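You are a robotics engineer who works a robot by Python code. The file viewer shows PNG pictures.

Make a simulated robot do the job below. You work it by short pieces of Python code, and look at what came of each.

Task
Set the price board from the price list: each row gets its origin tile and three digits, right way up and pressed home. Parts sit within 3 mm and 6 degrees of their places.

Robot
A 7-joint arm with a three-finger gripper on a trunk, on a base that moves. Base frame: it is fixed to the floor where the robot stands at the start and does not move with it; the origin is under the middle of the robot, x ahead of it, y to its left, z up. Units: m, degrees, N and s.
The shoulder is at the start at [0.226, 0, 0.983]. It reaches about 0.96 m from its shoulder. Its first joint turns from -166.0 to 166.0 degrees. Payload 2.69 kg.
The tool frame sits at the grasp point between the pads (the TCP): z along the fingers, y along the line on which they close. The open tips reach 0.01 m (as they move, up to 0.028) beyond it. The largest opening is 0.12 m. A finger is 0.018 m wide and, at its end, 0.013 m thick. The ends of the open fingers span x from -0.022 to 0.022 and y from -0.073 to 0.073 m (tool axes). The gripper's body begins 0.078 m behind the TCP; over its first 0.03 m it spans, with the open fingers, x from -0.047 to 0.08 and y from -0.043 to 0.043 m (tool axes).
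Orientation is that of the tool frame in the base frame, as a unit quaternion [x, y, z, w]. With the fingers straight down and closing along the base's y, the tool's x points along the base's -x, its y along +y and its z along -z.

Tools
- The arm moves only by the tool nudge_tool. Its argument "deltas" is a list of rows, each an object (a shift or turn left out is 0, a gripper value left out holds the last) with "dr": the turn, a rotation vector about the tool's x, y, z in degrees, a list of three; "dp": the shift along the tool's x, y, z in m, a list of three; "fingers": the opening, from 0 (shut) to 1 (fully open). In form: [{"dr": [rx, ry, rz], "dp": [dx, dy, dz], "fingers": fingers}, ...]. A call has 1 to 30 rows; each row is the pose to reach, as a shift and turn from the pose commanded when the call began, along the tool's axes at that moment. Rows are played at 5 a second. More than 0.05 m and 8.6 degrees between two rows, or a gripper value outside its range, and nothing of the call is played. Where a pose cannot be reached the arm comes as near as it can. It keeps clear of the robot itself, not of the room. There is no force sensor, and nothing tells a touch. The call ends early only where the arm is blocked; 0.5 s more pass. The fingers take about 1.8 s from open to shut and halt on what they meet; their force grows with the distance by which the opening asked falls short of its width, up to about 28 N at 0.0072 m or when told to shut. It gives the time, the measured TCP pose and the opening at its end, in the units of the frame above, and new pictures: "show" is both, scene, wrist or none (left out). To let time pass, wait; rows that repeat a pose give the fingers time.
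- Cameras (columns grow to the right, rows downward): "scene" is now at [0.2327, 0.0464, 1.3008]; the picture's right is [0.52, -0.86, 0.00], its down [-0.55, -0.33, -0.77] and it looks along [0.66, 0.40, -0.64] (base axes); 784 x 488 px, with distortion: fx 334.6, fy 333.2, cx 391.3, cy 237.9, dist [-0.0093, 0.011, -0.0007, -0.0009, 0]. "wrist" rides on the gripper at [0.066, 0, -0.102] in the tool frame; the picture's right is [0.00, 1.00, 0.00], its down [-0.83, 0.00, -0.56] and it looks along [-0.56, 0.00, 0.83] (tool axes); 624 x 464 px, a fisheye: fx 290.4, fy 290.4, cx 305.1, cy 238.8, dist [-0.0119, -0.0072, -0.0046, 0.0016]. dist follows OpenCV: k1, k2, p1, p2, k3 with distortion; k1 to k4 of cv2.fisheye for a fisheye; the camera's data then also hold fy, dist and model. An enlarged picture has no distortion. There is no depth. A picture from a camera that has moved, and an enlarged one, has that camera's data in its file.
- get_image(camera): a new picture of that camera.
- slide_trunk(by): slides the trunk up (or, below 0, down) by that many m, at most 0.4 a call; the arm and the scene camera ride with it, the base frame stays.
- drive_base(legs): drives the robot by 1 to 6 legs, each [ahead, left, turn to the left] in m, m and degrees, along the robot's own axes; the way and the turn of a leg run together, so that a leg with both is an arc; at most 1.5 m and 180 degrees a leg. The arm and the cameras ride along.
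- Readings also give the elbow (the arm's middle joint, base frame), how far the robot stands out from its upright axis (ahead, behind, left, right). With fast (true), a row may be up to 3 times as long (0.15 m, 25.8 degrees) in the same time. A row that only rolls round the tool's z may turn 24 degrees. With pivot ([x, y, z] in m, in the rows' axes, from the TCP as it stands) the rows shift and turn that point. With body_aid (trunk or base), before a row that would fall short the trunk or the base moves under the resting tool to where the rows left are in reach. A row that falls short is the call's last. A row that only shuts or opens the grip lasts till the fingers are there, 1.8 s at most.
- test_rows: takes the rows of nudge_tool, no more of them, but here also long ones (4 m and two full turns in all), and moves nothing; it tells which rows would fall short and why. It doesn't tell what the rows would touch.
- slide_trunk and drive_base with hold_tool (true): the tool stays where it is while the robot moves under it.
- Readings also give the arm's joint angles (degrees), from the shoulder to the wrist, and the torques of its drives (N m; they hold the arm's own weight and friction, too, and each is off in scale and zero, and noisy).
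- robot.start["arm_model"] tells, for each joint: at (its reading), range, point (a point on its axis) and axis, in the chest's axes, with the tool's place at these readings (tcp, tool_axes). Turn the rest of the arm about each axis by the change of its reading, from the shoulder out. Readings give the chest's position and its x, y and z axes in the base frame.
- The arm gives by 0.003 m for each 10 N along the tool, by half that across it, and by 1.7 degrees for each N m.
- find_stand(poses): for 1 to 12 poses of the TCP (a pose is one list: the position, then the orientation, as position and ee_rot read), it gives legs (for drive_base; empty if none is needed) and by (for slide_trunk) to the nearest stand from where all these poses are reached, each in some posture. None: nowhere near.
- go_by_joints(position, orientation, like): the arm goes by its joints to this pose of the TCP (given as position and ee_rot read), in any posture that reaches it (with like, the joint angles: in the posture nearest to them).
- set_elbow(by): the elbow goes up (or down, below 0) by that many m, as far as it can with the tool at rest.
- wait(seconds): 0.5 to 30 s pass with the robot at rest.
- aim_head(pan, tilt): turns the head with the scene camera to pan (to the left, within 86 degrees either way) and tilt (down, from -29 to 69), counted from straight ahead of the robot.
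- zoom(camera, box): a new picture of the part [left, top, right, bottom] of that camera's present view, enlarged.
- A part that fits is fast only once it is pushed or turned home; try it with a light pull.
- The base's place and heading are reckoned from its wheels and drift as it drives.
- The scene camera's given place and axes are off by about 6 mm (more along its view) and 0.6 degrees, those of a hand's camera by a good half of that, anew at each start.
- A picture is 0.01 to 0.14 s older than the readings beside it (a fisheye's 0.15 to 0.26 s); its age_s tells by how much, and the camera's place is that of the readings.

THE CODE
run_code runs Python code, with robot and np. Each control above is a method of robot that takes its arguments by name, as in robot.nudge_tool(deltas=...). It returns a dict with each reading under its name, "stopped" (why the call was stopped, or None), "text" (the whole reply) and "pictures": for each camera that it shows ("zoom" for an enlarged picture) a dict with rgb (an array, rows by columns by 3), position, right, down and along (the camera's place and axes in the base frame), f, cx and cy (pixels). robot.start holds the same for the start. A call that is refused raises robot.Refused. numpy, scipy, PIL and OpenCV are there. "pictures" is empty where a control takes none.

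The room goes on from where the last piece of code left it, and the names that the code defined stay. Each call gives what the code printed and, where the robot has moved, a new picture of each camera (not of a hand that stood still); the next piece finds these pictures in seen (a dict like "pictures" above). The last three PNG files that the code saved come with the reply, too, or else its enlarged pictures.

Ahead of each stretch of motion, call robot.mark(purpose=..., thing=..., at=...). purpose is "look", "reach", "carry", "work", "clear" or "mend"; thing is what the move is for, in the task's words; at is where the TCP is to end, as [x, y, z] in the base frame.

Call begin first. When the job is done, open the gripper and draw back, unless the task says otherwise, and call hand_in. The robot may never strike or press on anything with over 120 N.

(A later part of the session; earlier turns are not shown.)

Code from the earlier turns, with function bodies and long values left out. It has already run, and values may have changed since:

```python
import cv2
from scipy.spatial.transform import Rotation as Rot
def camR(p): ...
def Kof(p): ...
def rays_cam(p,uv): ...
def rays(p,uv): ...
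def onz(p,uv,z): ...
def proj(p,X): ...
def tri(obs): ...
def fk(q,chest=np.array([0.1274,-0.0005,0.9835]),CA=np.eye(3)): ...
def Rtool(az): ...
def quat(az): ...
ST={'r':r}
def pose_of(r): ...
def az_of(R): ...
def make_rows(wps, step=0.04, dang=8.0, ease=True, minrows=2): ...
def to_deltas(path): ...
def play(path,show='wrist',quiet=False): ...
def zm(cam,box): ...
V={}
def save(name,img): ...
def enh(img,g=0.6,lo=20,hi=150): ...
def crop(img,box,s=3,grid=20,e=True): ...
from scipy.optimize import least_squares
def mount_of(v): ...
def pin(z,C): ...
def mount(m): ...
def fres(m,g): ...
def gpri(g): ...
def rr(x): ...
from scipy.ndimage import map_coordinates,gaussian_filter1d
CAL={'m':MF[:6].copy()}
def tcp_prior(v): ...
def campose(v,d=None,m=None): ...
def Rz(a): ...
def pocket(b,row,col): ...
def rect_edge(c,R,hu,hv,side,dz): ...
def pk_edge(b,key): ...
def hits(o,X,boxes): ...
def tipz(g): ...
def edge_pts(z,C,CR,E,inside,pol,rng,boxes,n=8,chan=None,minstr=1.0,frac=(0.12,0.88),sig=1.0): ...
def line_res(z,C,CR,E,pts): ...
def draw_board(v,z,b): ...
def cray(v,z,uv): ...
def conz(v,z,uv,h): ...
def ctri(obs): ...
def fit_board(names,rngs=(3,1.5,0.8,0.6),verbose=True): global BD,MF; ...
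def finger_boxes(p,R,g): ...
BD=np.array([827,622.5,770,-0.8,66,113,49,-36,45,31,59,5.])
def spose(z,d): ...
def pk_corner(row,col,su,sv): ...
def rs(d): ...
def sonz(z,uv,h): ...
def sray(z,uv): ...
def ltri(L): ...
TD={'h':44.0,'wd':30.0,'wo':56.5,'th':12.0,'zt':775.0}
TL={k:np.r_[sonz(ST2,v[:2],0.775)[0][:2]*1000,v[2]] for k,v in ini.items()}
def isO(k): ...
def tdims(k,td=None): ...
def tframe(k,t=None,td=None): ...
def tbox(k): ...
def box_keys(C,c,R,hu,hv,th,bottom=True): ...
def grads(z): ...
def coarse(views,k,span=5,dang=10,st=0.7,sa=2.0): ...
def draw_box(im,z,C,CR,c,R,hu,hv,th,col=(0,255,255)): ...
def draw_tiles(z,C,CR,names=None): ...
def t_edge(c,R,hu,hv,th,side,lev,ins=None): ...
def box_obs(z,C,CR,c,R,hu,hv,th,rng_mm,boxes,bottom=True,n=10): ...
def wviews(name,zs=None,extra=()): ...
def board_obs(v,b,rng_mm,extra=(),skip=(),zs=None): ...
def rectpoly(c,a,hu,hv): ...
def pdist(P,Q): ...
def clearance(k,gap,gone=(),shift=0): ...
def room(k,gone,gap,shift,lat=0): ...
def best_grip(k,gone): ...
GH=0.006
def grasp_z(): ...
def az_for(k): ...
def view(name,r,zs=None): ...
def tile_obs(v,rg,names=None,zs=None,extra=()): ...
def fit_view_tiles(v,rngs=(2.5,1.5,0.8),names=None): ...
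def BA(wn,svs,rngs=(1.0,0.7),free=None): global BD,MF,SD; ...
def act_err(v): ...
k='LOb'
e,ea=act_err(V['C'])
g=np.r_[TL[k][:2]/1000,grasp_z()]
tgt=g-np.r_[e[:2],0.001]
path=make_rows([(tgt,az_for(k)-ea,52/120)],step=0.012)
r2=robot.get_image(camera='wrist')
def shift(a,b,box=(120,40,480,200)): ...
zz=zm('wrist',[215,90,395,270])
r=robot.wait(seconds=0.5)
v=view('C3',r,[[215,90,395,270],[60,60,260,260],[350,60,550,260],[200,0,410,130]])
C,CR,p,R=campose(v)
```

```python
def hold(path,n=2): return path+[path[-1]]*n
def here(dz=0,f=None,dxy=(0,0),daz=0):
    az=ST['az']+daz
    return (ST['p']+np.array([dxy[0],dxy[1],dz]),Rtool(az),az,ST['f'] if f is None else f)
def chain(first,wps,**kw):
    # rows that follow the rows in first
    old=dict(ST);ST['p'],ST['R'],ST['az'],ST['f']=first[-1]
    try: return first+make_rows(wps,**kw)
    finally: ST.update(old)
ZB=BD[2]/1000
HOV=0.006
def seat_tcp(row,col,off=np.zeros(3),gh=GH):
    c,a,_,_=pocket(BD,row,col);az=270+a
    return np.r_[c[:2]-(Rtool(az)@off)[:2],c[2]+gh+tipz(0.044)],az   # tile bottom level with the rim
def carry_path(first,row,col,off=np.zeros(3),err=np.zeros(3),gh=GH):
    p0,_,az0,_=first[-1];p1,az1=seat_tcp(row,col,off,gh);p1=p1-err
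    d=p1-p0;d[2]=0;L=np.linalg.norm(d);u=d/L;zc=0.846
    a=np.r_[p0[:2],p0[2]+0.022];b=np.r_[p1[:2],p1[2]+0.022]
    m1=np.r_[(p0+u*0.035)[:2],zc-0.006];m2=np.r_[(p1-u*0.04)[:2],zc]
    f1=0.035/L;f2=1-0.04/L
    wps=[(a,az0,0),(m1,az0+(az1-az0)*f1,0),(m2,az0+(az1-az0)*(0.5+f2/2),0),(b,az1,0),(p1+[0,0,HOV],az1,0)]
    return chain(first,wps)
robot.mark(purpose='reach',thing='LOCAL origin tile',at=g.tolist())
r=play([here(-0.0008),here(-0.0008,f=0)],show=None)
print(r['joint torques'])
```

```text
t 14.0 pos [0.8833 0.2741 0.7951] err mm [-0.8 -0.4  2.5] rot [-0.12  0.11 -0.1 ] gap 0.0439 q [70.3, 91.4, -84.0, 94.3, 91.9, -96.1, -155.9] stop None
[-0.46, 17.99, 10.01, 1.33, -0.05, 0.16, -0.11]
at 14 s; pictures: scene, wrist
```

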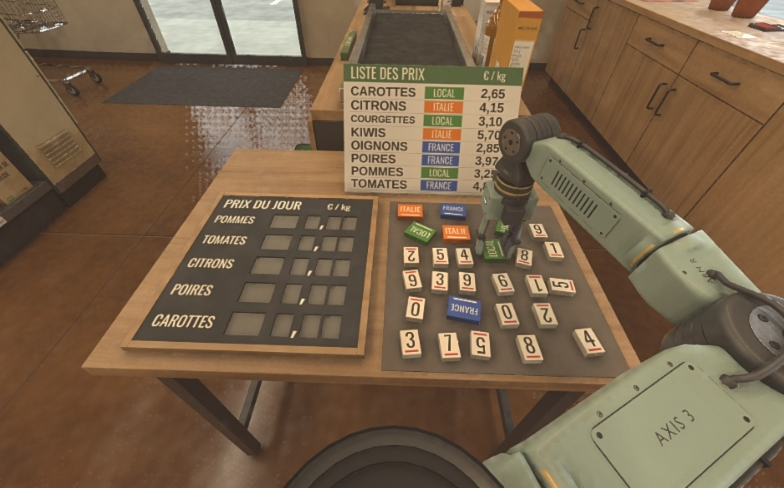

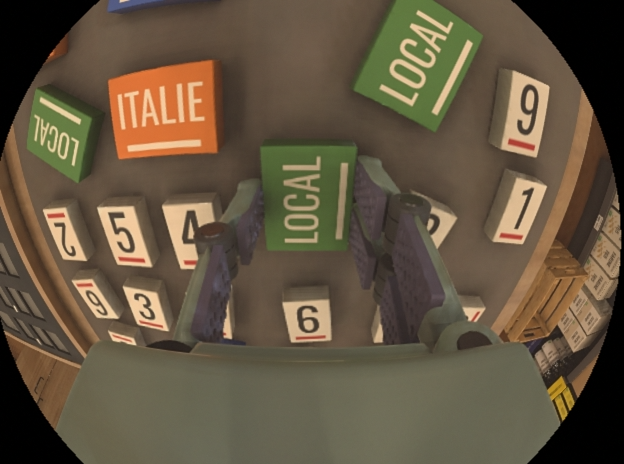

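```python
# held tile: h = x,y,z of the top centre in the tool frame (mm), and a small turn (deg)
RH0=np.array([[0,-1,0],[-1,0,0],[0,0,-1.]]).T   # tile u=-y_tool, v=-x_tool, w=-z_tool
def held_frame(h,p,R): return p+R@(h[:3]/1000),R@Rot.from_rotvec(h[3:],degrees=True).as_matrix()@RH0
def held_box(h,p,R,k,pad=0.0006):
    c,Rt=held_frame(h,p,R);hu,hv,th=tdims(k);return (c-Rt[:,2]*th/2,Rt,np.array([hu,hv,th/2])+pad)
def fit_held(v,k,zs,h0=None,rngs=(2.0,1.0,0.5,0.35)):
    Mt,MR=mount(CAL['m']);I=np.eye(3);o=np.zeros(3)
    h=np.array([0,0,27.7+GH*1000-12.9,0,0,0.]) if h0 is None else np.array(h0,float)
    fb=[(c,R,hs) for c,R,hs in finger_boxes(o,I,0.0475)];hp=h.copy()
    for rg in rngs:
        O=[(z,ob) for z in zs for ob in box_obs(z,Mt,MR,*held_frame(h,o,I),*tdims(k),rg,fb,n=16)]
        def res(x):
            c,Rt=held_frame(x,o,I)
            return np.concatenate([(x[:3]-hp[:3])/3,x[3:]/np.array([1.0,1.0,2.0])]+[line_res(z,Mt,MR,t_edge(c,Rt,*tdims(k),ob[0],ob[1]),ob[3])/1.0 for z,ob in O])
        s=least_squares(res,h,loss='soft_l1',f_scale=0.5);h=s.x
    v['hq']=(len(s.fun)-6,np.median(np.abs(s.fun[6:])).round(2),[(ob[0],ob[1],len(ob[3])) for z,ob in O])
    return h
PLACED={}
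def placed_boxes():
    B=[]
    for (row,col),k in PLACED.items():
        c,a,_,_=pocket(BD,row,col);hu,hv,th=tdims(k);B.append((c+[0,0,0.003],Rz(a),np.array([hu+0.001,hv+0.001,0.0075])))
    return B
def fit_view_board(v,extra=None,rngs=(2.5,1.2,0.6,0.4),sp=0.8,sr=0.15):
    for rg in rngs:
        ex=placed_boxes()+(extra(v) if extra else [])
        O=board_obs(v,BD,rg,extra=ex,skip=set(PLACED),zs=v['zb'])
        def res(d):
            C,CR,_,_=campose(v,d)
            return np.concatenate([d[:3]/sp,d[3:]/sr]+[line_res(z,C,CR,pk_edge(BD,key),pts)/1.5 for z,key,pts in O])
        s=least_squares(res,v['d'],loss='soft_l1',f_scale=0.5);v['d']=s.x
    v['bq']=(len(s.fun)-6,np.median(np.abs(s.fun[6:]*1.5)).round(2),np.sqrt(np.diag(np.linalg.inv(s.jac.T@s.jac))).round(2));v['bo']=O
    v['boxes']=ex;v['skip']=set(PLACED)
ZH=[[235,120,375,260],[215,10,395,190],[60,40,260,260],[350,40,550,260],[225,215,385,350]]
def measure(name,r,k,row,col,h0=None,pic=True):
    v=view(name,r,ZH);v['zb']=v['z']
    h=fit_held(v,k,v['z'][:1],h0);v['h']=h;v['k']=k
    fit_view_board(v,extra=lambda v:[held_box(h,*campose(v)[2:],k,0.002)])
    C,CR,p,R=campose(v);c,Rt=held_frame(h,p,R);bot=c-Rt[:,2]*0.0129
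    pc,a,_,_=pocket(BD,row,col);v['off']=(bot-pc);v['yaw']=(np.degrees(np.arctan2(Rt[1,0],Rt[0,0]))-a+180)%360-180;v['tilt']=np.degrees(Rt[:2,2])
    print(name,'held',h.round(2),v['hq']);print(' board',v['bq'],'d',v['d'].round(2),'act-cmd',(act_err(v)[0]*1000).round(2),round(act_err(v)[1],2))
    print(' tile bottom - pocket rim centre (mm)',(v['off']*1000).round(2),'yaw',round(v['yaw'],2),'tilt',v['tilt'].round(2))
    if pic:
        for i,nm in ((0,'a.png'),(1,'b.png')):
            im=draw_board(v,v['z'][i],BD);draw_box(im,v['z'][i],C,CR,c,Rt,*tdims(k),col=(255,255,0));save(nm,im)
    return v
k='LOb'
path=hold(carry_path([here()],0,0,off=np.array([-0.001,0,0]),err=np.array([0,-0.0005,0.001]))[1:])
print(len(path),robot.test_rows(deltas=to_deltas(path))['text'])
robot.mark(purpose='carry',thing='LOCAL origin tile to the POMMES row',at=path[-1][0].tolist())
r=play(path)
v=measure('P00',r,k,0,0,h0=[-1,0,21.5,0,0,0])
```

```text
18 every row is in reach
t 17.7 pos [0.9618 0.7315 0.8108] err mm [-0.2  0.6  1.3] rot [-0.08  0.08  0.09] gap 0.0439 q [12.6, 97.2, -90.6, 70.6, 97.0, -91.9, -30.7] stop None
P00 held [ 0.58  0.07 19.4   0.42  0.09  0.17] (73, np.float64(0.17), [(0, 0, 14), (1, 0, 12), (2, 0, 16), (3, 0, 15), (3, 1, 16)])
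 board (592, np.float64(0.25), array([0.06, 0.08, 0.16, 0.05, 0.04, 0.03])) d [ 0.69 -1.44  0.11 -0.03  0.21 -0.02] act-cmd [ 0.43 -0.74  0.56] 0.26
 tile bottom - pocket rim centre (mm) [ 0.26 -1.91  6.98] yaw 0.09 tilt [-0.13  0.21]
at 18 s; pictures: scene, wrist, a.png, b.png
```

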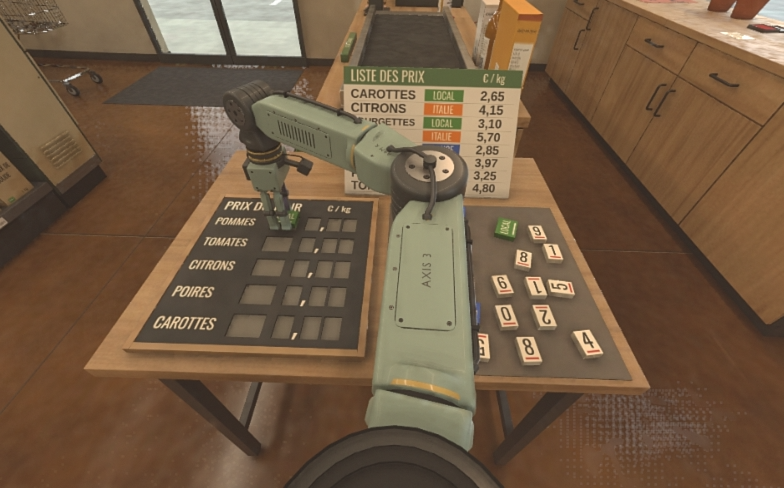

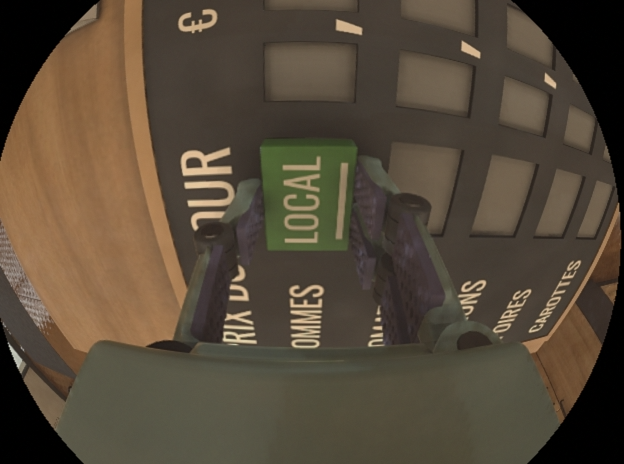

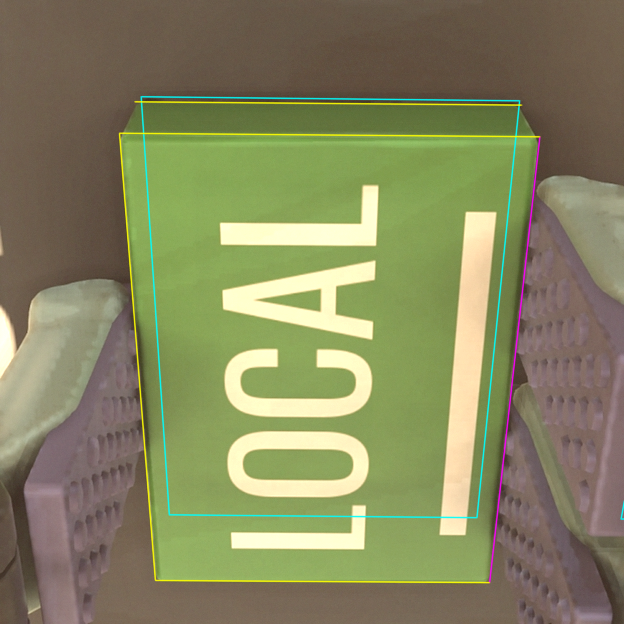

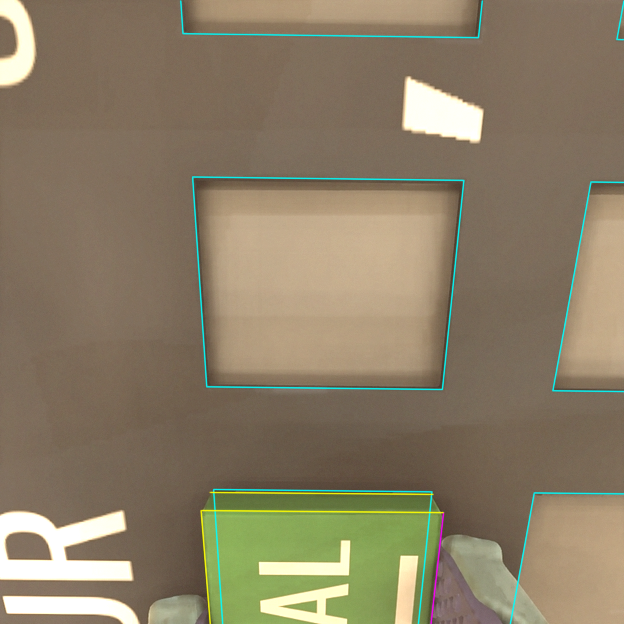

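```python
Mt,MR=mount(CAL['m'])
print(fit_held(V['C3'],'LOb',V['C3']['z'][:1],[-1,0,21.5,0,0,0]),V['C3']['hq'])
zt1=zm('wrist',[225,150,329,254]);zt2=zm('wrist',[300,130,404,234])
for z,nm in((zt1,'a.png'),(zt2,'b.png')):
    im=enh(z['rgb'],0.8).copy()
    for zz,col in((0.0277,(0,255,255)),):
        for s_,xs in((-1,(0.009,-0.009)),(1,(0.022,0.004,-0.004,-0.022))):
            for x in xs:
                uv=pin(z,((np.array([[x,s_*0.022,zz]])-Mt)@MR))[0];cv2.circle(im,tuple(np.rint(uv).astype(int).tolist()),3,col,1)
    save(nm,im)
```

```text
[-1.2838 -0.2938 22.5927  0.2723 -1.397   0.626 ] (69, np.float64(0.19), [(0, 0, 13), (1, 0, 13), (2, 0, 16), (3, 0, 16), (3, 1, 11)])
at 18 s; pictures: a.png, b.png
```

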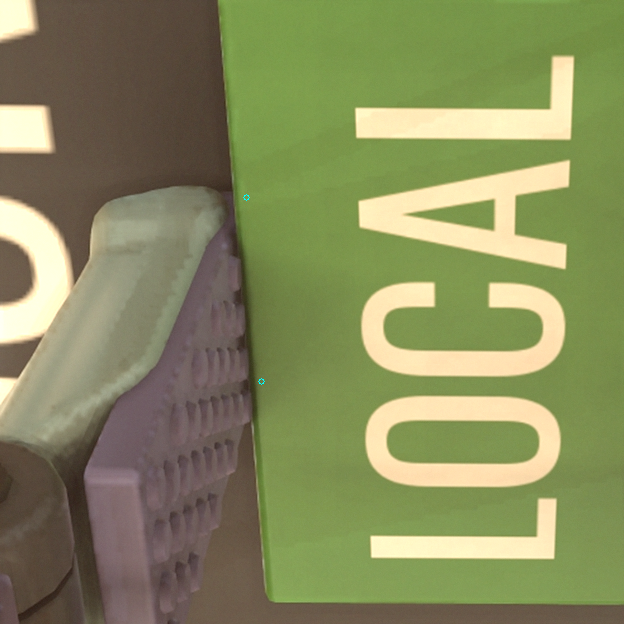

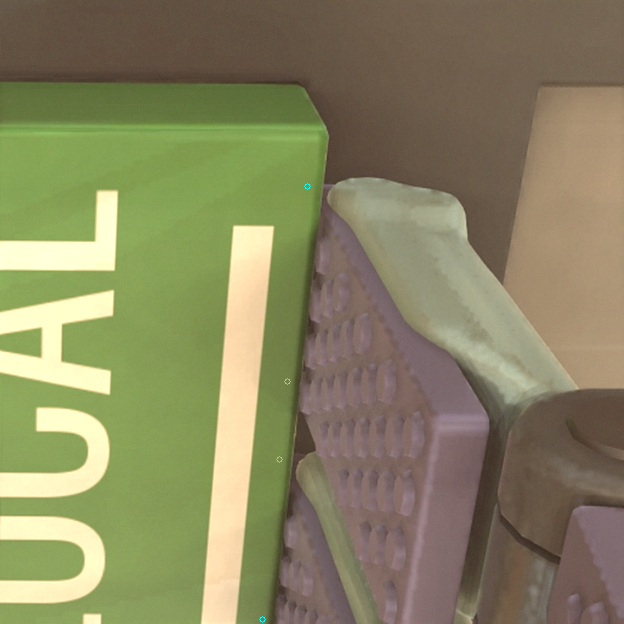

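```python
v=V['P00'];o=v['off'];dxy=-o[:2];daz=-v['yaw']
robot.mark(purpose='carry',thing='LOCAL origin tile into the POMMES row',at=(ST['p']-o-[0,0,0.0036]).tolist())
path=[here(-0.002,dxy=dxy,daz=daz),here(-o[2]+0.001,dxy=dxy,daz=daz),here(-o[2]-0.002,dxy=dxy,daz=daz),here(-o[2]-0.0040,dxy=dxy,daz=daz)]
print(ST['r']['joint torques'],ST['r']['chest position'])
r=play(hold(path));print(r['joint torques'],r['chest position'])
v=measure('P00b',r,k,0,0,h0=V['P00']['h'])
```

```text
[-0.19, 20.99, 9.39, 0.25, 0.06, 0.03, -0.16] [0.2865, 0.4845, 0.9844]
t 19.0 pos [0.9604 0.7322 0.802 ] err mm [-1.3 -0.6  3.4] rot [-0.08  0.08  0.09] gap 0.0439 q [12.5, 96.4, -90.8, 70.9, 96.3, -91.3, -30.3] stop None
[-1.58, 16.97, 6.92, 1.59, 0.79, -0.23, -0.17] [0.2862, 0.4843, 0.9845]
P00b held [-0.42 -0.16 21.92  0.68 -2.31  0.27] (71, np.float64(0.31), [(0, 0, 8), (1, 0, 15), (2, 0, 16), (3, 0, 16), (3, 1, 16)])
 board (551, np.float64(0.26), array([0.05, 0.07, 0.15, 0.06, 0.04, 0.02])) d [ 0.81 -0.69 -0.62  0.01  0.11  0.07] act-cmd [-0.18 -0.7   3.02] 0.34
 tile bottom - pocket rim centre (mm) [-0.2   1.65 -4.05] yaw -0.03 tilt [-0.59 -2.3 ]
at 19 s; pictures: scene, wrist, a.png, b.png
```

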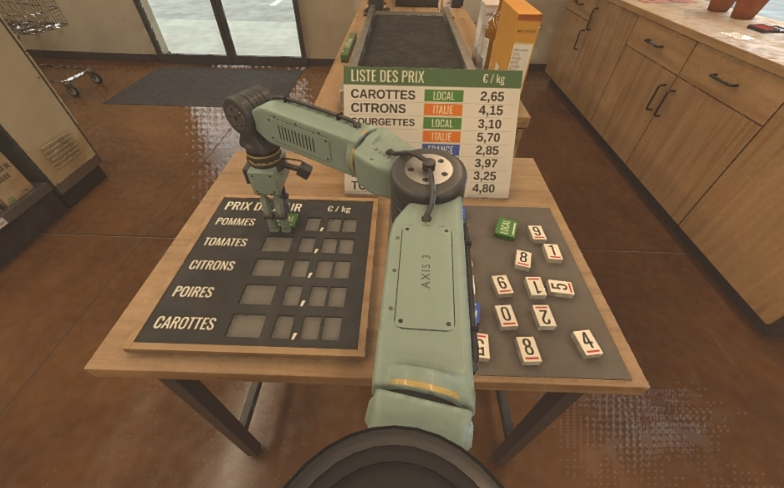

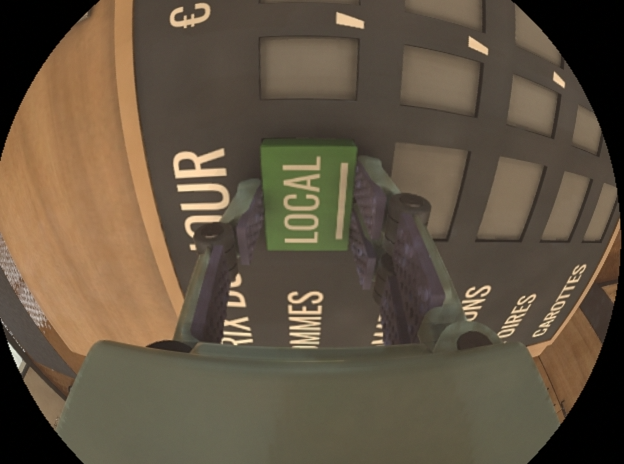

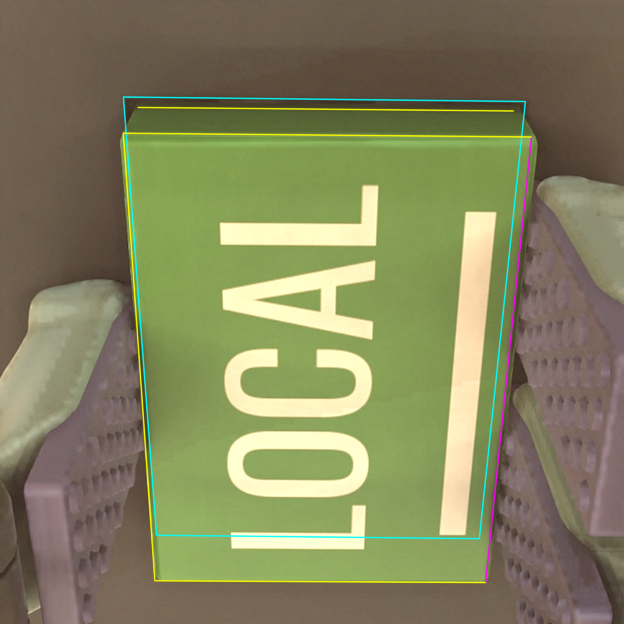

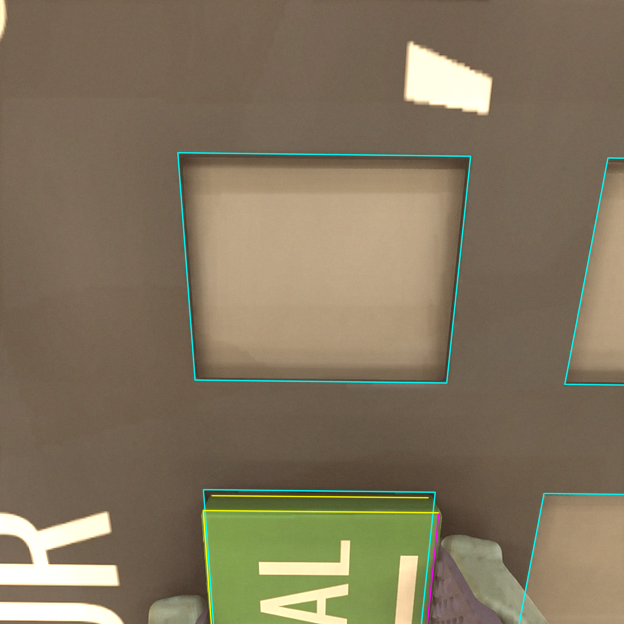

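```python
TPL={}
def gray(z,s):
    key='g%.2f'%s
    if key not in z: z[key]=cv2.GaussianBlur(z['rgb'].astype(np.float32)[...,1:].mean(2),(0,0),s)
    return z[key]
def samp(im,uv): return map_coordinates(im,[uv[:,1],uv[:,0]],order=1,mode='nearest')
def make_tpl(k,v,z,boxes=()):
    C,CR,p,R=campose(v);c,Rt=tframe(k);hu,hv,th=tdims(k)
    U,W=np.meshgrid(np.arange(-hu+0.0018,hu-0.0018,0.00025),np.arange(-hv+0.0018,hv-0.0018,0.00025))
    L=np.c_[U.ravel(),W.ravel(),np.zeros(U.size)];X=c+L@Rt.T;uv=pin(z,(X-C)@CR)
    ok=(uv>3).all(1)&(uv<620).all(1)&~hits(C,X,finger_boxes(p,R,v['r']['finger_gap']))
    sc=z['f']/((c-C)@CR)[2]/1000
    TPL[k]={'L':L[ok],'I':{s:samp(gray(z,s*sc),uv[ok]) for s in (1.0,0.5,0.25)}}
def track(k,z,C,CR,fr,x0,pri,levels=(1.0,0.5,0.25),boxes=None):
    # fr(x) -> centre, axes of the tile's top; photometric fit to the printing
    T=TPL[k];x=np.array(x0,float);xp=x.copy()
    for s in levels:
        c,Rt=fr(x);sc=z['f']/((c-C)@CR)[2]/1000;im=gray(z,s*sc);L=T['L'];I=T['I'][s]
        X=c+L@Rt.T;uv=pin(z,(X-C)@CR);ok=(uv>3).all(1)&(uv<620).all(1)
        if boxes: ok&=~hits(C,X,boxes)
        if s>0.3: ok&=(np.abs(L[:,0])<np.abs(L[:,0]).max()-s*0.0015)&(np.abs(L[:,1])<np.abs(L[:,1]).max()-s*0.0015)
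        L=L[ok][::2];I=I[ok][::2];u,w=L[:,0]*40,L[:,1]*40
        Bm=np.c_[I,I*u,I*w,np.ones(len(I)),u,w,u*u,w*w,u*w];Q,_=np.linalg.qr(Bm)
        def res(x):
            c,Rt=fr(x);J=samp(im,pin(z,(c+L@Rt.T-C)@CR));return np.r_[(J-Q@(Q.T@J))/20,(x-xp)/pri]
        so=least_squares(res,x,diff_step=None,x_scale=1.0,jac=lambda x:np.array([(res(x+e*0.02)-res(x-e*0.02))/0.04 for e in np.eye(len(x))]).T,max_nfev=15);x=so.x
    return x,np.sqrt(np.mean(so.fun[:-len(x)]**2))*20
def track_held(k,z,h0):
    Mt,MR=mount(CAL['m']);return track(k,z,Mt,MR,lambda h:held_frame(h,np.zeros(3),np.eye(3)),h0,np.array([3,3,3,1,1,2.]))
def held_from_world(v,k):
    _,_,p,R=campose(v);c,Rt=tframe(k);return np.r_[R.T@(c-p)*1000,Rot.from_matrix(R.T@Rt@RH0.T).as_rotvec(degrees=True)]
make_tpl('LOb',V['C3'],V['C3']['z'][0]);hc=held_from_world(V['C3'],'LOb');print('on mat',hc.round(2))
for nm in ('C','C2','C3'): print(nm,held_from_world(V[nm],'LOb').round(2),track_held('LOb',V[nm]['z'][0],held_from_world(V[nm],'LOb')+0.3))
for nm in ('P00','P00b'): print(nm,track_held('LOb',V[nm]['z'][0],hc))
```

```text
on mat [-1.16 -0.08 21.59  0.4   0.22  0.68]
C [ 1.36  1.01 54.83 -0.07  0.17  0.19] (array([ 1.3877,  0.8644, 55.0904, -0.0529,  0.2547,  0.2082]), np.float64(2.7119082771389063))
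C2 [-0.71  0.9  25.19  0.4   0.22  0.72] (array([-0.7922,  0.849 , 25.259 ,  0.4049,  0.3446,  0.7242]), np.float64(0.8234896194169371))
C3 [-1.16 -0.08 21.59  0.4   0.22  0.68] (array([-1.1567, -0.0794, 21.5858,  0.4033,  0.2237,  0.6839]), np.float64(0.008792032628967883))
P00 (array([-0.0792, -0.0467, 20.3999,  0.3094,  0.0481,  0.1775]), np.float64(3.0599796620196833))
P00b (array([-0.0757, -0.0601, 20.4052,  0.3247,  0.0251,  0.1739]), np.float64(2.5662316882569014))
at 19 s; pictures: none, as the robot has not moved
```

```python
def report(name,v,k,row,col,pic=True):
    h=v['h'];C,CR,p,R=campose(v);c,Rt=held_frame(h,p,R);bot=c-Rt[:,2]*0.0129
    pc,a,_,_=pocket(BD,row,col);v['off']=(bot-pc);v['yaw']=(np.degrees(np.arctan2(Rt[1,0],Rt[0,0]))-a+180)%360-180;v['tilt']=np.degrees(Rt[:2,2])
    print(name,'held',h.round(2),'rms',round(v['hq'],1),'| board',v['bq'][:2],v['bq'][2][:3],'d',v['d'].round(2),'act-cmd',(act_err(v)[0]*1000).round(2),round(act_err(v)[1],2))
    print('   bottom - rim centre (mm)',(v['off']*1000).round(2),'yaw',round(v['yaw'],2),'tilt',v['tilt'].round(2),'torq',v['r']['joint torques'])
    if pic:
        im=draw_board(v,v['z'][0],BD);draw_box(im,v['z'][0],C,CR,c,Rt,*tdims(k),col=(255,255,0));save('a.png',im)
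def measure(name,r,k,row,col,h0,pic=True,rngs=(2.5,1.2,0.6,0.4)):
    v=view(name,r,ZH);v['zb']=v['z']
    h,v['hq']=track_held(k,v['z'][0],h0);v['h']=h;v['k']=k
    fit_view_board(v,extra=lambda v:[held_box(h,*campose(v)[2:],k,0.002)],rngs=rngs)
    report(name,v,k,row,col,pic);return v
for nm in ('P00','P00b'):
    V[nm]['h'],V[nm]['hq']=track_held('LOb',V[nm]['z'][0],hc);report(nm,V[nm],'LOb',0,0,False)
robot.mark(purpose='work',thing='press the LOCAL origin tile home',at=(ST['p']).tolist())
r=play(hold([here(-0.002),here(-0.004)]))
v=measure('P00c',r,k,0,0,V['P00b']['h'])
```

```text
P00 held [-0.08 -0.05 20.4   0.31  0.05  0.18] rms 3.1 | board (592, np.float64(0.25)) [0.06 0.08 0.16] d [ 0.69 -1.44  0.11 -0.03  0.21 -0.02] act-cmd [ 0.43 -0.74  0.56] 0.26
   bottom - rim centre (mm) [ 0.36 -1.24  5.98] yaw 0.08 tilt [-0.02  0.17] torq [-0.19, 20.99, 9.39, 0.25, 0.06, 0.03, -0.16]
P00b held [-0.08 -0.06 20.41  0.32  0.03  0.17] rms 2.6 | board (551, np.float64(0.26)) [0.05 0.07 0.15] d [ 0.81 -0.69 -0.62  0.01  0.11  0.07] act-cmd [-0.18 -0.7   3.02] 0.34
   bottom - rim centre (mm) [-0.39  0.78 -2.55] yaw 0.08 tilt [-0.2   0.03] torq [-1.58, 16.97, 6.92, 1.59, 0.79, -0.23, -0.17]
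t 19.9 pos [0.9604 0.7322 0.8019] err mm [-1.3 -0.6  7.3] rot [0.   0.   0.09] gap 0.0439 q [12.4, 96.3, -90.7, 70.7, 96.2, -91.4, -30.4] stop None
P00c held [-0.07 -0.06 20.4   0.31  0.03  0.17] rms 2.7 | board (551, np.float64(0.24)) [0.05 0.07 0.15] d [ 0.81 -0.67 -0.53 -0.03  0.16  0.07] act-cmd [-0.17 -0.7   7.03] 0.34
   bottom - rim centre (mm) [-0.4   0.79 -2.54] yaw 0.09 tilt [-0.17  0.01] torq [-0.8, 13.83, 4.86, 1.43, 0.19, 0.49, -0.03]
at 20 s; pictures: scene, wrist, a.png
```

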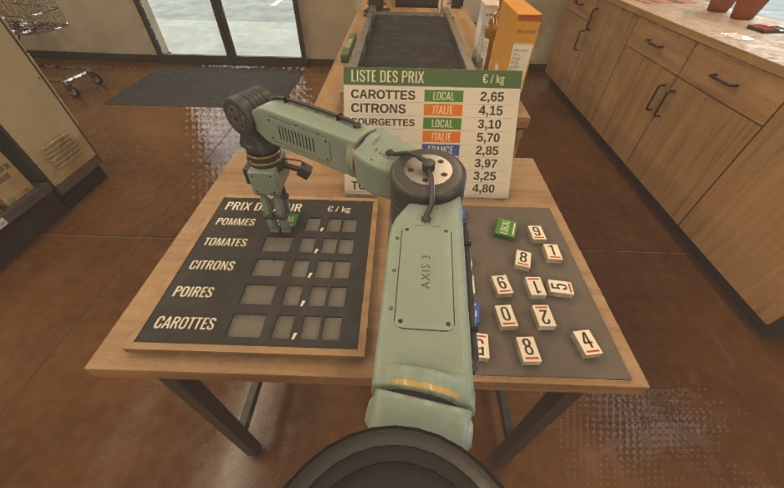

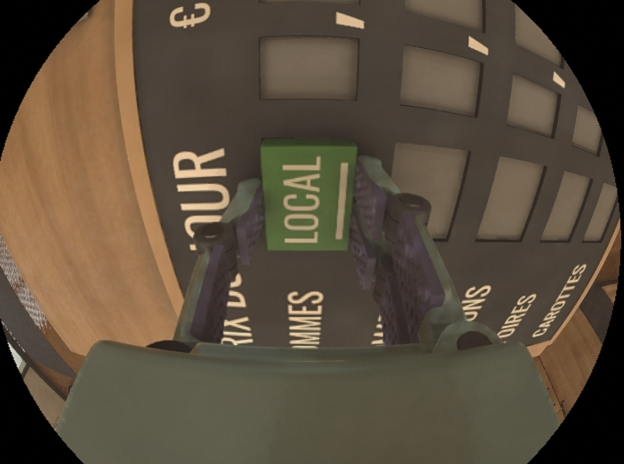

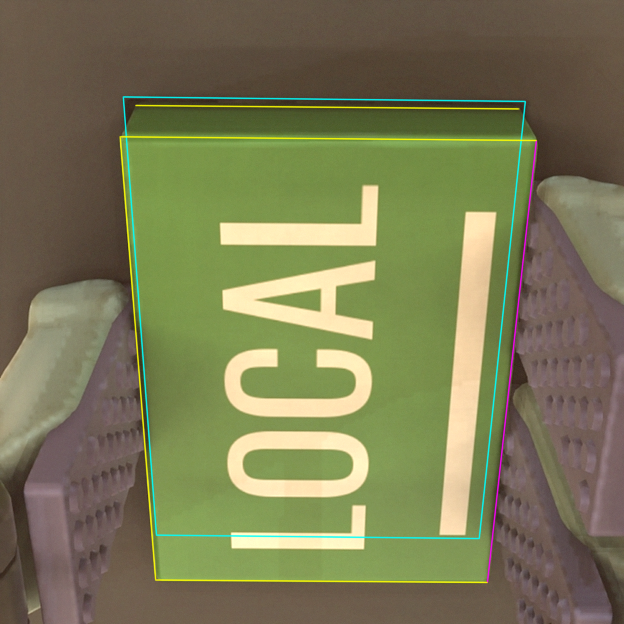

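```python
robot.mark(purpose='work',thing='light pull on the LOCAL origin tile',at=(ST['p']+[0,0,0.0085]).tolist())
r=play(hold([here(0.005),here(0.0085)]))
v=measure('P00d',r,k,0,0,V['P00b']['h'])
```

```text
t 20.8 pos [0.9614 0.732  0.8031] err mm [-0.3 -0.8  0. ] rot [0.   0.   0.09] gap 0.0439 q [12.7, 96.3, -90.4, 71.1, 96.2, -91.5, -30.2] stop None
P00d held [-0.07 -0.05 20.39  0.37  0.03  0.18] rms 2.4 | board (562, np.float64(0.25)) [0.05 0.07 0.15] d [ 0.27 -0.72 -0.81 -0.    0.18  0.06] act-cmd [-0.18 -1.38 -0.84] 0.3
   bottom - rim centre (mm) [-0.39  0.13 -1.89] yaw 0.03 tilt [-0.24 -0.03] torq [0.08, 20.67, 9.31, 0.42, -0.02, -0.15, -0.16]
at 21 s; pictures: scene, wrist, a.png
```

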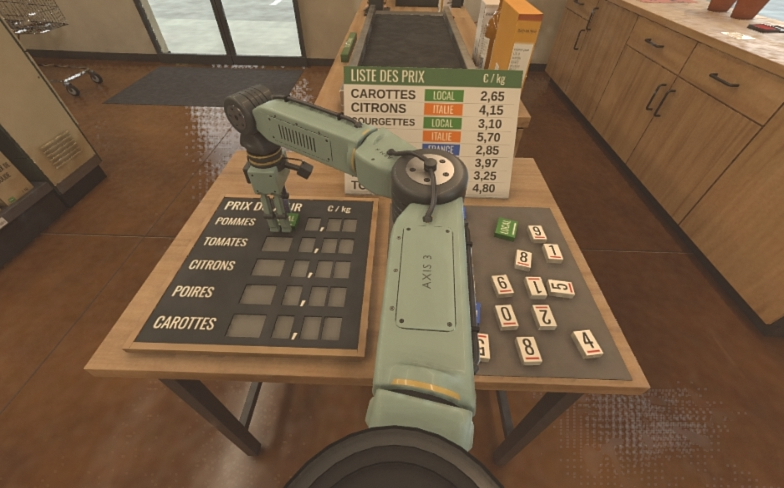

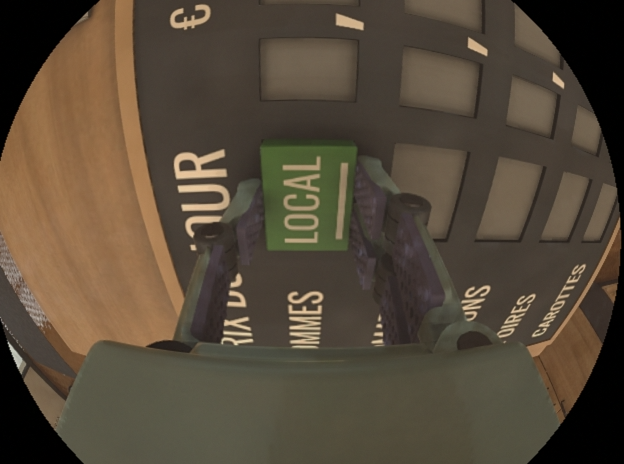

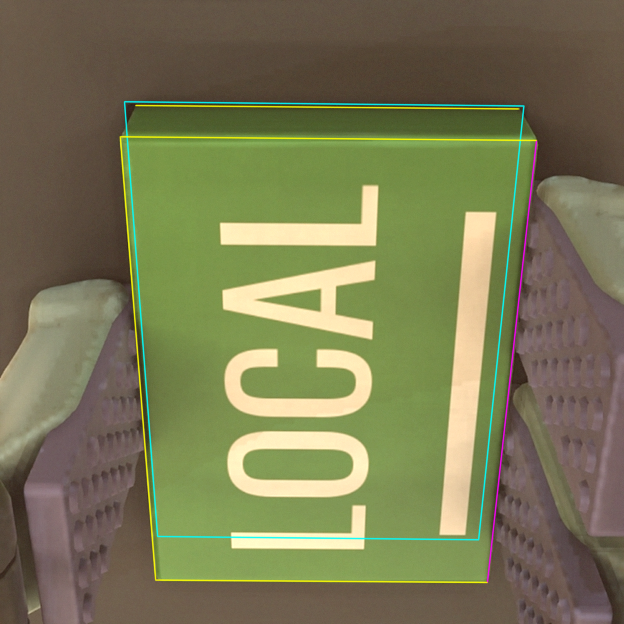

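```python
v=V['P00d']
za=zm('wrist',[385,135,489,239]);zb=zm('wrist',[385,25,489,129]);zc=zm('wrist',[255,20,359,124])
C,CR,p,R=campose(v)
def prof(z,row,col,side):
    # brightness down the wall, as a function of depth below the rim
    c,a,hu,hv=pocket(BD,row,col);ds=np.arange(-2,7.01,0.25);out=[]
    for d in ds:
        E=rect_edge(c,Rz(a),hu,hv,side,-d/1000);X=E[0]+np.outer(np.linspace(0.35,0.65,12),E[1]-E[0])
        out.append(samp(z['rgb'].astype(float).mean(2),pin(z,(X-C)@CR)).mean())
    return np.round(out).astype(int)
print(np.arange(-2,7.01,0.25))
print(prof(za,1,0,1));print(prof(za,1,0,2));print(prof(zb,1,1,1))
save('a.png',enh(za['rgb'],0.8));save('b.png',enh(zb['rgb'],0.8));save('c.png',enh(zc['rgb'],0.8))
```

```text
[-2.   -1.75 -1.5  -1.25 -1.   -0.75 -0.5  -0.25  0.    0.25  0.5   0.75  1.    1.25  1.5   1.75  2.    2.25  2.5   2.75  3.    3.25  3.5   3.75  4.    4.25
  4.5   4.75  5.    5.25  5.5   5.75  6.    6.25  6.5   6.75  7.  ]
[61 62 62 63 62 60 57 52 48 45 44 44 44 43 43 43 43 43 43 42 41 46 51 55 60 63 66 68 70 71 72 74 75 77 79 80 80]
[65 65 65 65 65 65 65 65 65 64 64 65 64 65 65 65 65 65 65 66 66 66 65 64 64 64 65 65 65 66 66 66 66 66 65 65 64]
[59 59 58 59 57 55 52 48 44 41 39 39 39 39 39 39 38 38 38 38 37 40 47 49 52 56 59 61 63 65 66 67 69 70 72 73 75]
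at 21 s; pictures: a.png, b.png, c.png
```

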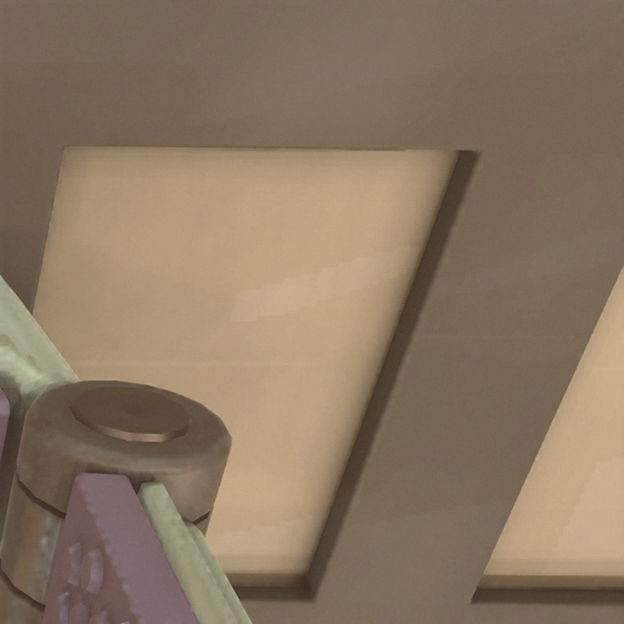

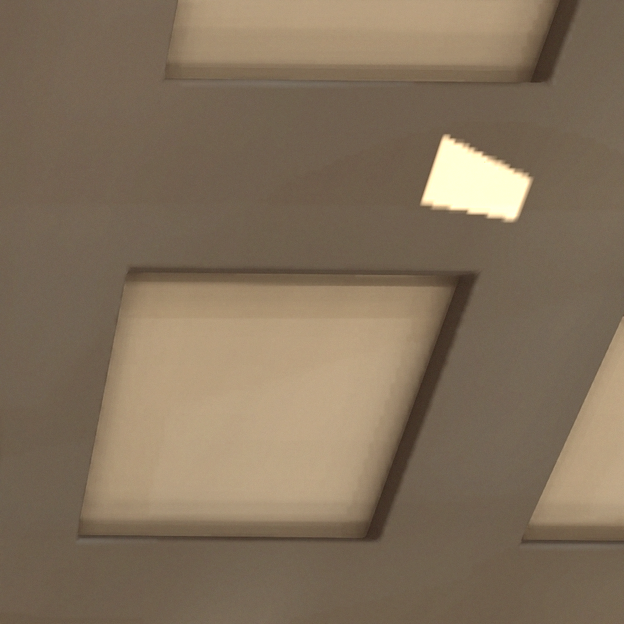

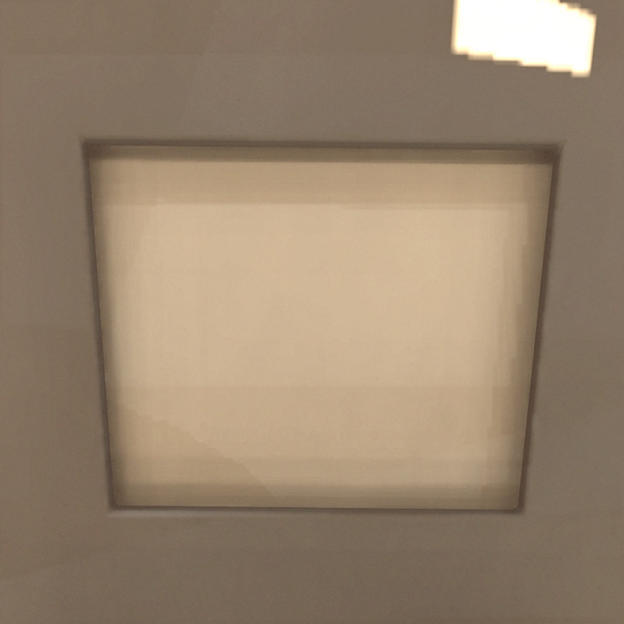

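```python
r=play(hold([here(0.0025)]))
v=measure('P00e',r,k,0,0,V['P00b']['h'],pic=False)
```

```text
t 21.5 pos [0.9618 0.7316 0.8063] err mm [ 0.1 -1.2  0.7] rot [-0.08  0.08  0.09] gap 0.0439 q [12.5, 97.9, -91.7, 70.8, 98.1, -91.0, -30.5] stop None
P00e held [-0.07 -0.05 20.39  0.32  0.04  0.17] rms 2.6 | board (576, np.float64(0.27)) [0.06 0.07 0.15] d [ 0.26 -0.87 -0.76  0.01  0.06  0.02] act-cmd [-0.1  -1.76  0.05] 0.3
   bottom - rim centre (mm) [-0.32 -0.3   1.5 ] yaw 0.05 tilt [-0.21  0.06] torq [-0.49, 20.52, 9.34, -0.16, -0.06, 0.09, -0.14]
at 22 s; pictures: scene, wrist, 115_zoom.png, 116_zoom.png, 117_zoom.png
```

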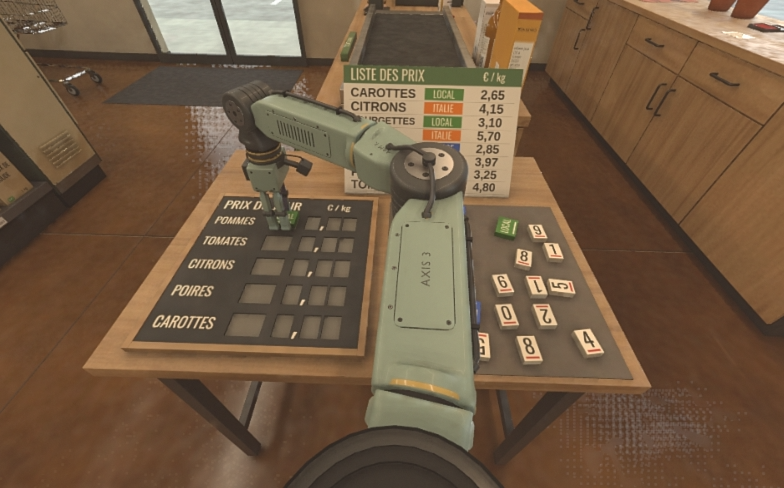

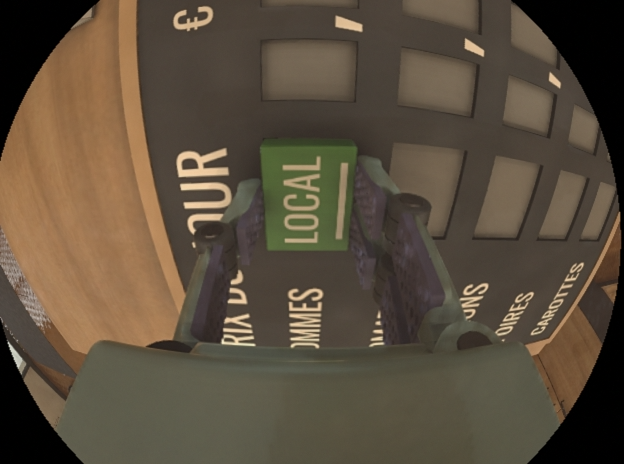

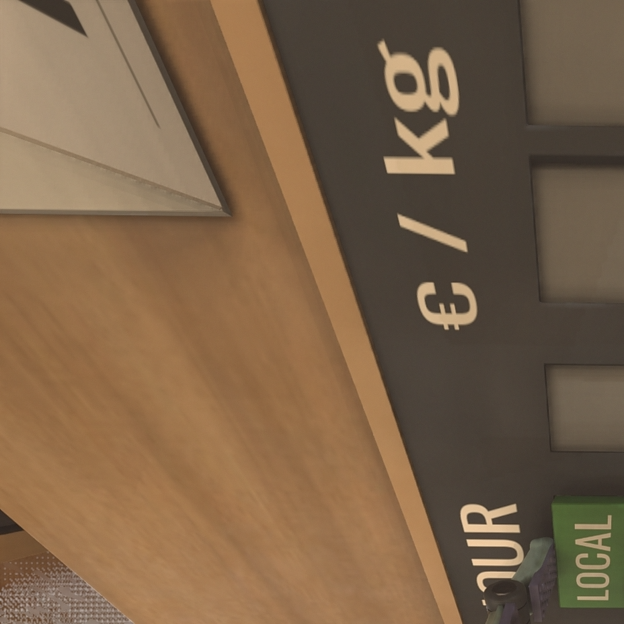

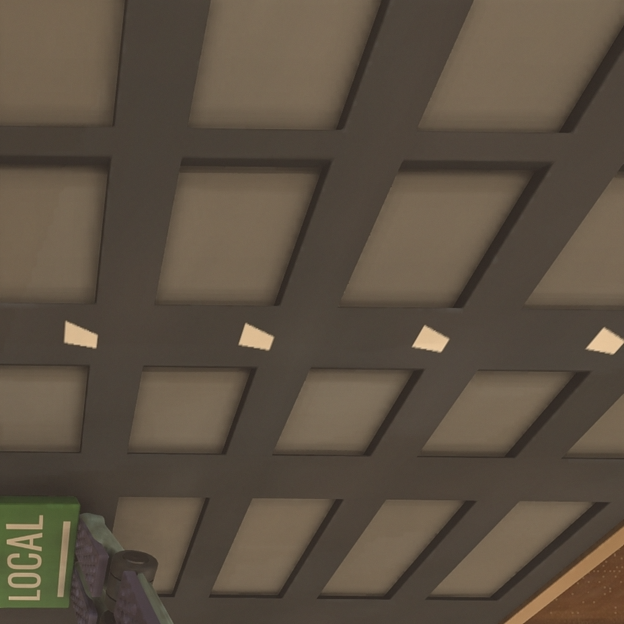

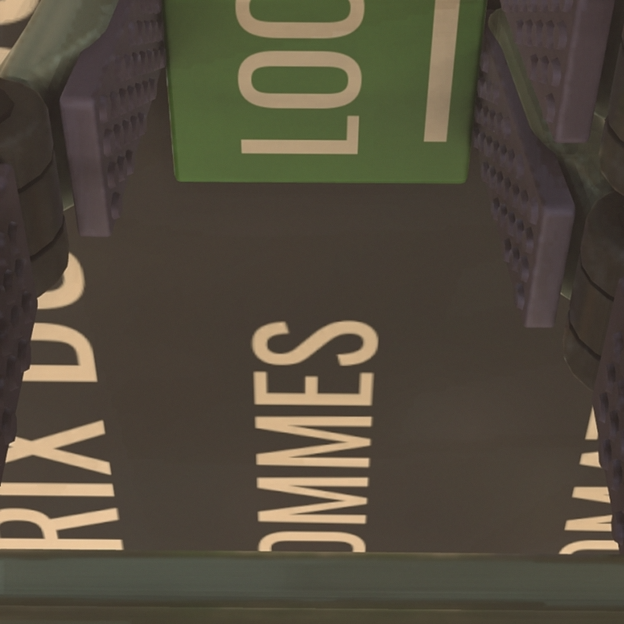

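```python
dxy=(0.0003,0.0001)
robot.mark(purpose='mend',thing='press the LOCAL origin tile home again',at=(ST['p']-[0,0,0.004]).tolist())
path=[here(0.004,dxy=dxy),here(0.0,dxy=dxy),here(-0.004,dxy=dxy),here(-0.009,dxy=dxy),here(-0.014,dxy=dxy),here(-0.018,dxy=dxy)]
r=play(hold(path))
v=measure('P00f',r,k,0,0,V['P00b']['h'])
```

```text
t 23.2 pos [0.9621 0.732  0.802 ] err mm [ 0.1 -0.9 14.4] rot [0.   0.   0.09] gap 0.0439 q [12.2, 97.0, -91.5, 70.3, 97.2, -91.0, -30.7] stop None
P00f held [-0.07 -0.05 20.4   0.34  0.02  0.18] rms 2.7 | board (557, np.float64(0.26)) [0.05 0.07 0.15] d [ 0.24 -1.   -0.43  0.05  0.15  0.1 ] act-cmd [ 0.31 -1.2  13.97] 0.31
   bottom - rim centre (mm) [ 0.39  0.41 -2.59] yaw 0.04 tilt [-0.22 -0.04] torq [-1.05, 9.55, 1.15, 1.52, 0.0, 0.59, -0.11]
at 23 s; pictures: scene, wrist, a.png
```

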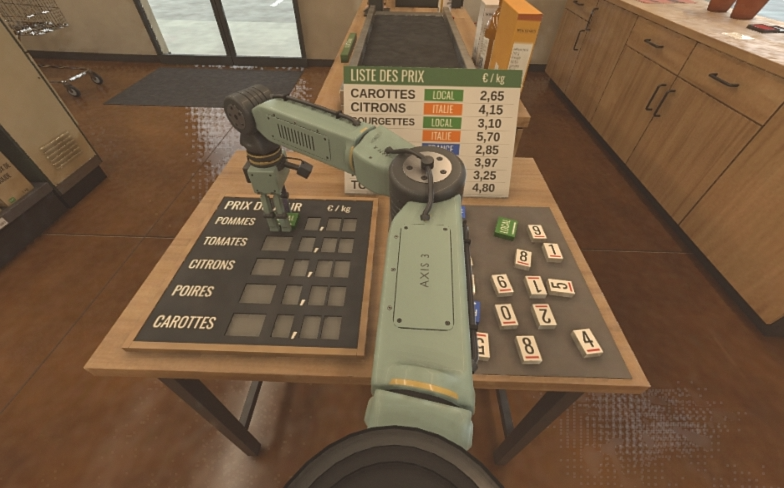

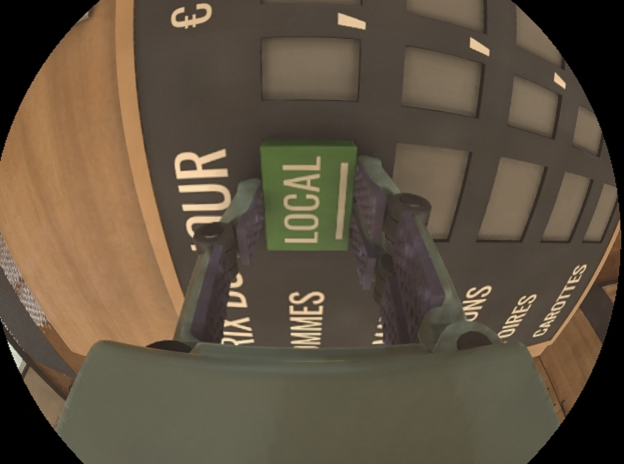

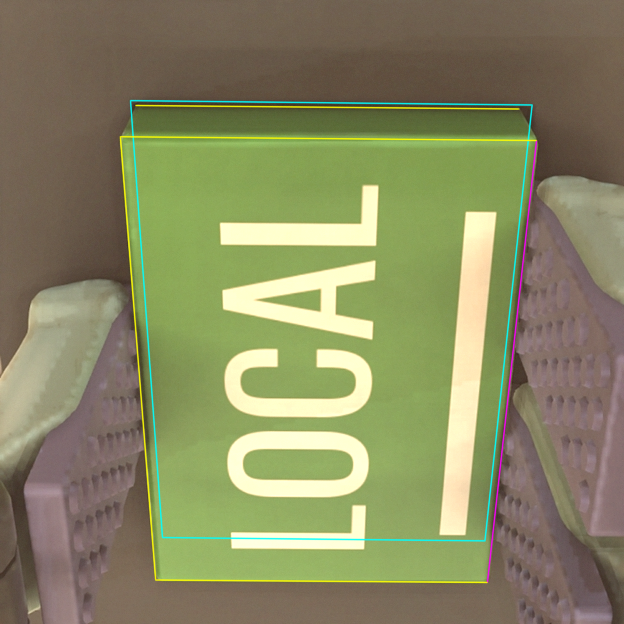

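```python
robot.mark(purpose='work',thing='light pull on the LOCAL origin tile',at=(ST['p']+[0,0,0.0165]).tolist())
r=play(hold([here(0.007),here(0.013),here(0.0163)]))
v=measure('P00g',r,k,0,0,V['P00b']['h'])
```

```text
t 24.3 pos [0.961  0.7332 0.8039] err mm [-1.   0.3  0. ] rot [ 0.16 -0.16  0.09] gap 0.0439 q [12.6, 97.2, -91.0, 71.1, 97.0, -91.3, -30.2] stop None
P00g held [-0.08 -0.06 20.4   0.33  0.03  0.17] rms 2.6 | board (565, np.float64(0.27)) [0.06 0.07 0.15] d [ 0.49 -1.46 -0.62 -0.11  0.13  0.04] act-cmd [-0.54 -1.37 -0.49] 0.26
   bottom - rim centre (mm) [-0.39  0.22 -0.75] yaw 0.0 tilt [-0.3   0.03] torq [-0.98, 20.6, 9.34, 0.51, 0.36, -0.16, -0.13]
at 24 s; pictures: scene, wrist, a.png
```

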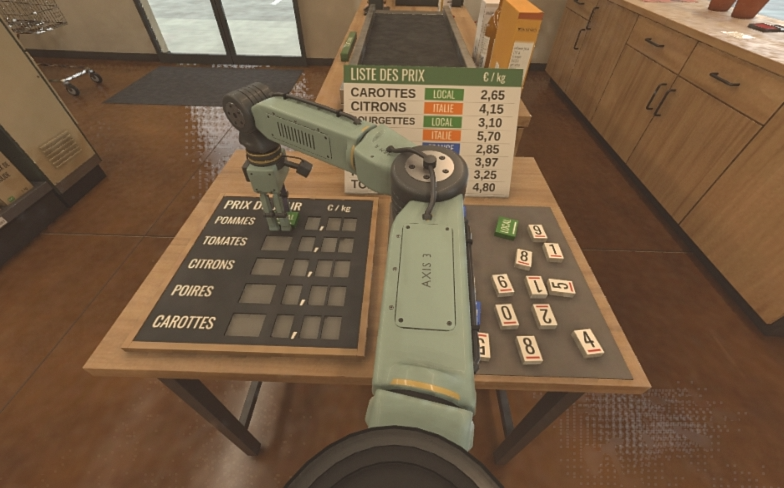

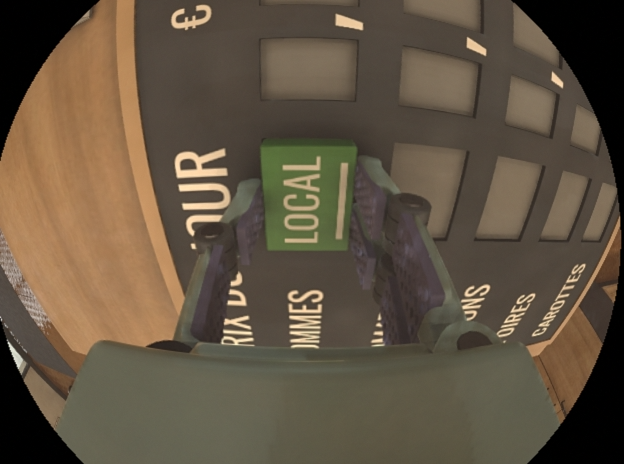

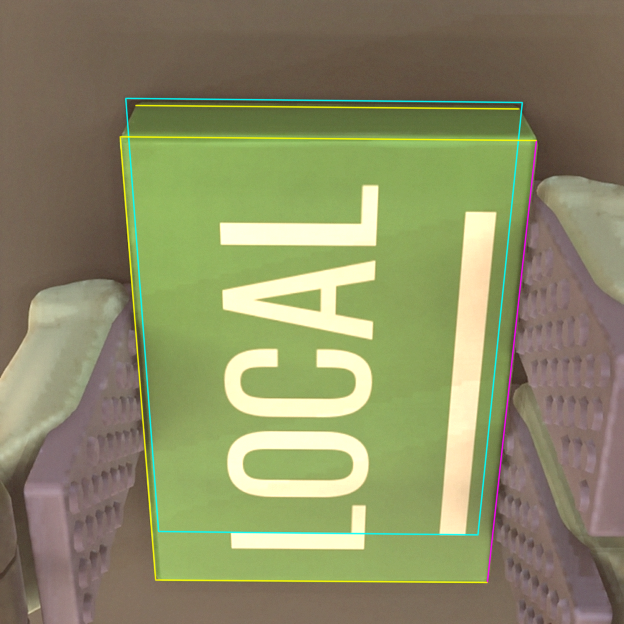

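```python
robot.mark(purpose='mend',thing='seat the LOCAL origin tile and grip it anew',at=(ST['p']-[0,0,0.0025]).tolist())
r=play(hold([here(-0.0028,dxy=(0.0003,0)),here(-0.0028,f=50/120,dxy=(0.0003,0))]))
v=measure('P00h',r,k,0,0,V['P00b']['h'])
```

```text
t 25.4 pos [0.9609 0.7324 0.8016] err mm [-1.4 -0.5  0.5] rot [ 0.24 -0.08  0.09] gap 0.0498 q [12.5, 97.0, -91.1, 71.0, 96.9, -91.2, -30.3] stop None
P00h held [ 0.04 -0.26 19.65 -0.   -0.    0.21] rms 2.4 | board (554, np.float64(0.24)) [0.05 0.07 0.15] d [ 0.56 -0.22 -0.04 -0.1   0.14  0.07] act-cmd [-0.86 -0.8   0.3 ] 0.3
   bottom - rim centre (mm) [-0.33  0.69 -2.01] yaw 0.01 tilt [ 0.08 -0.02] torq [-0.39, 20.84, 9.23, 0.15, -0.04, 0.1, -0.13]
at 25 s; pictures: scene, wrist, a.png
```

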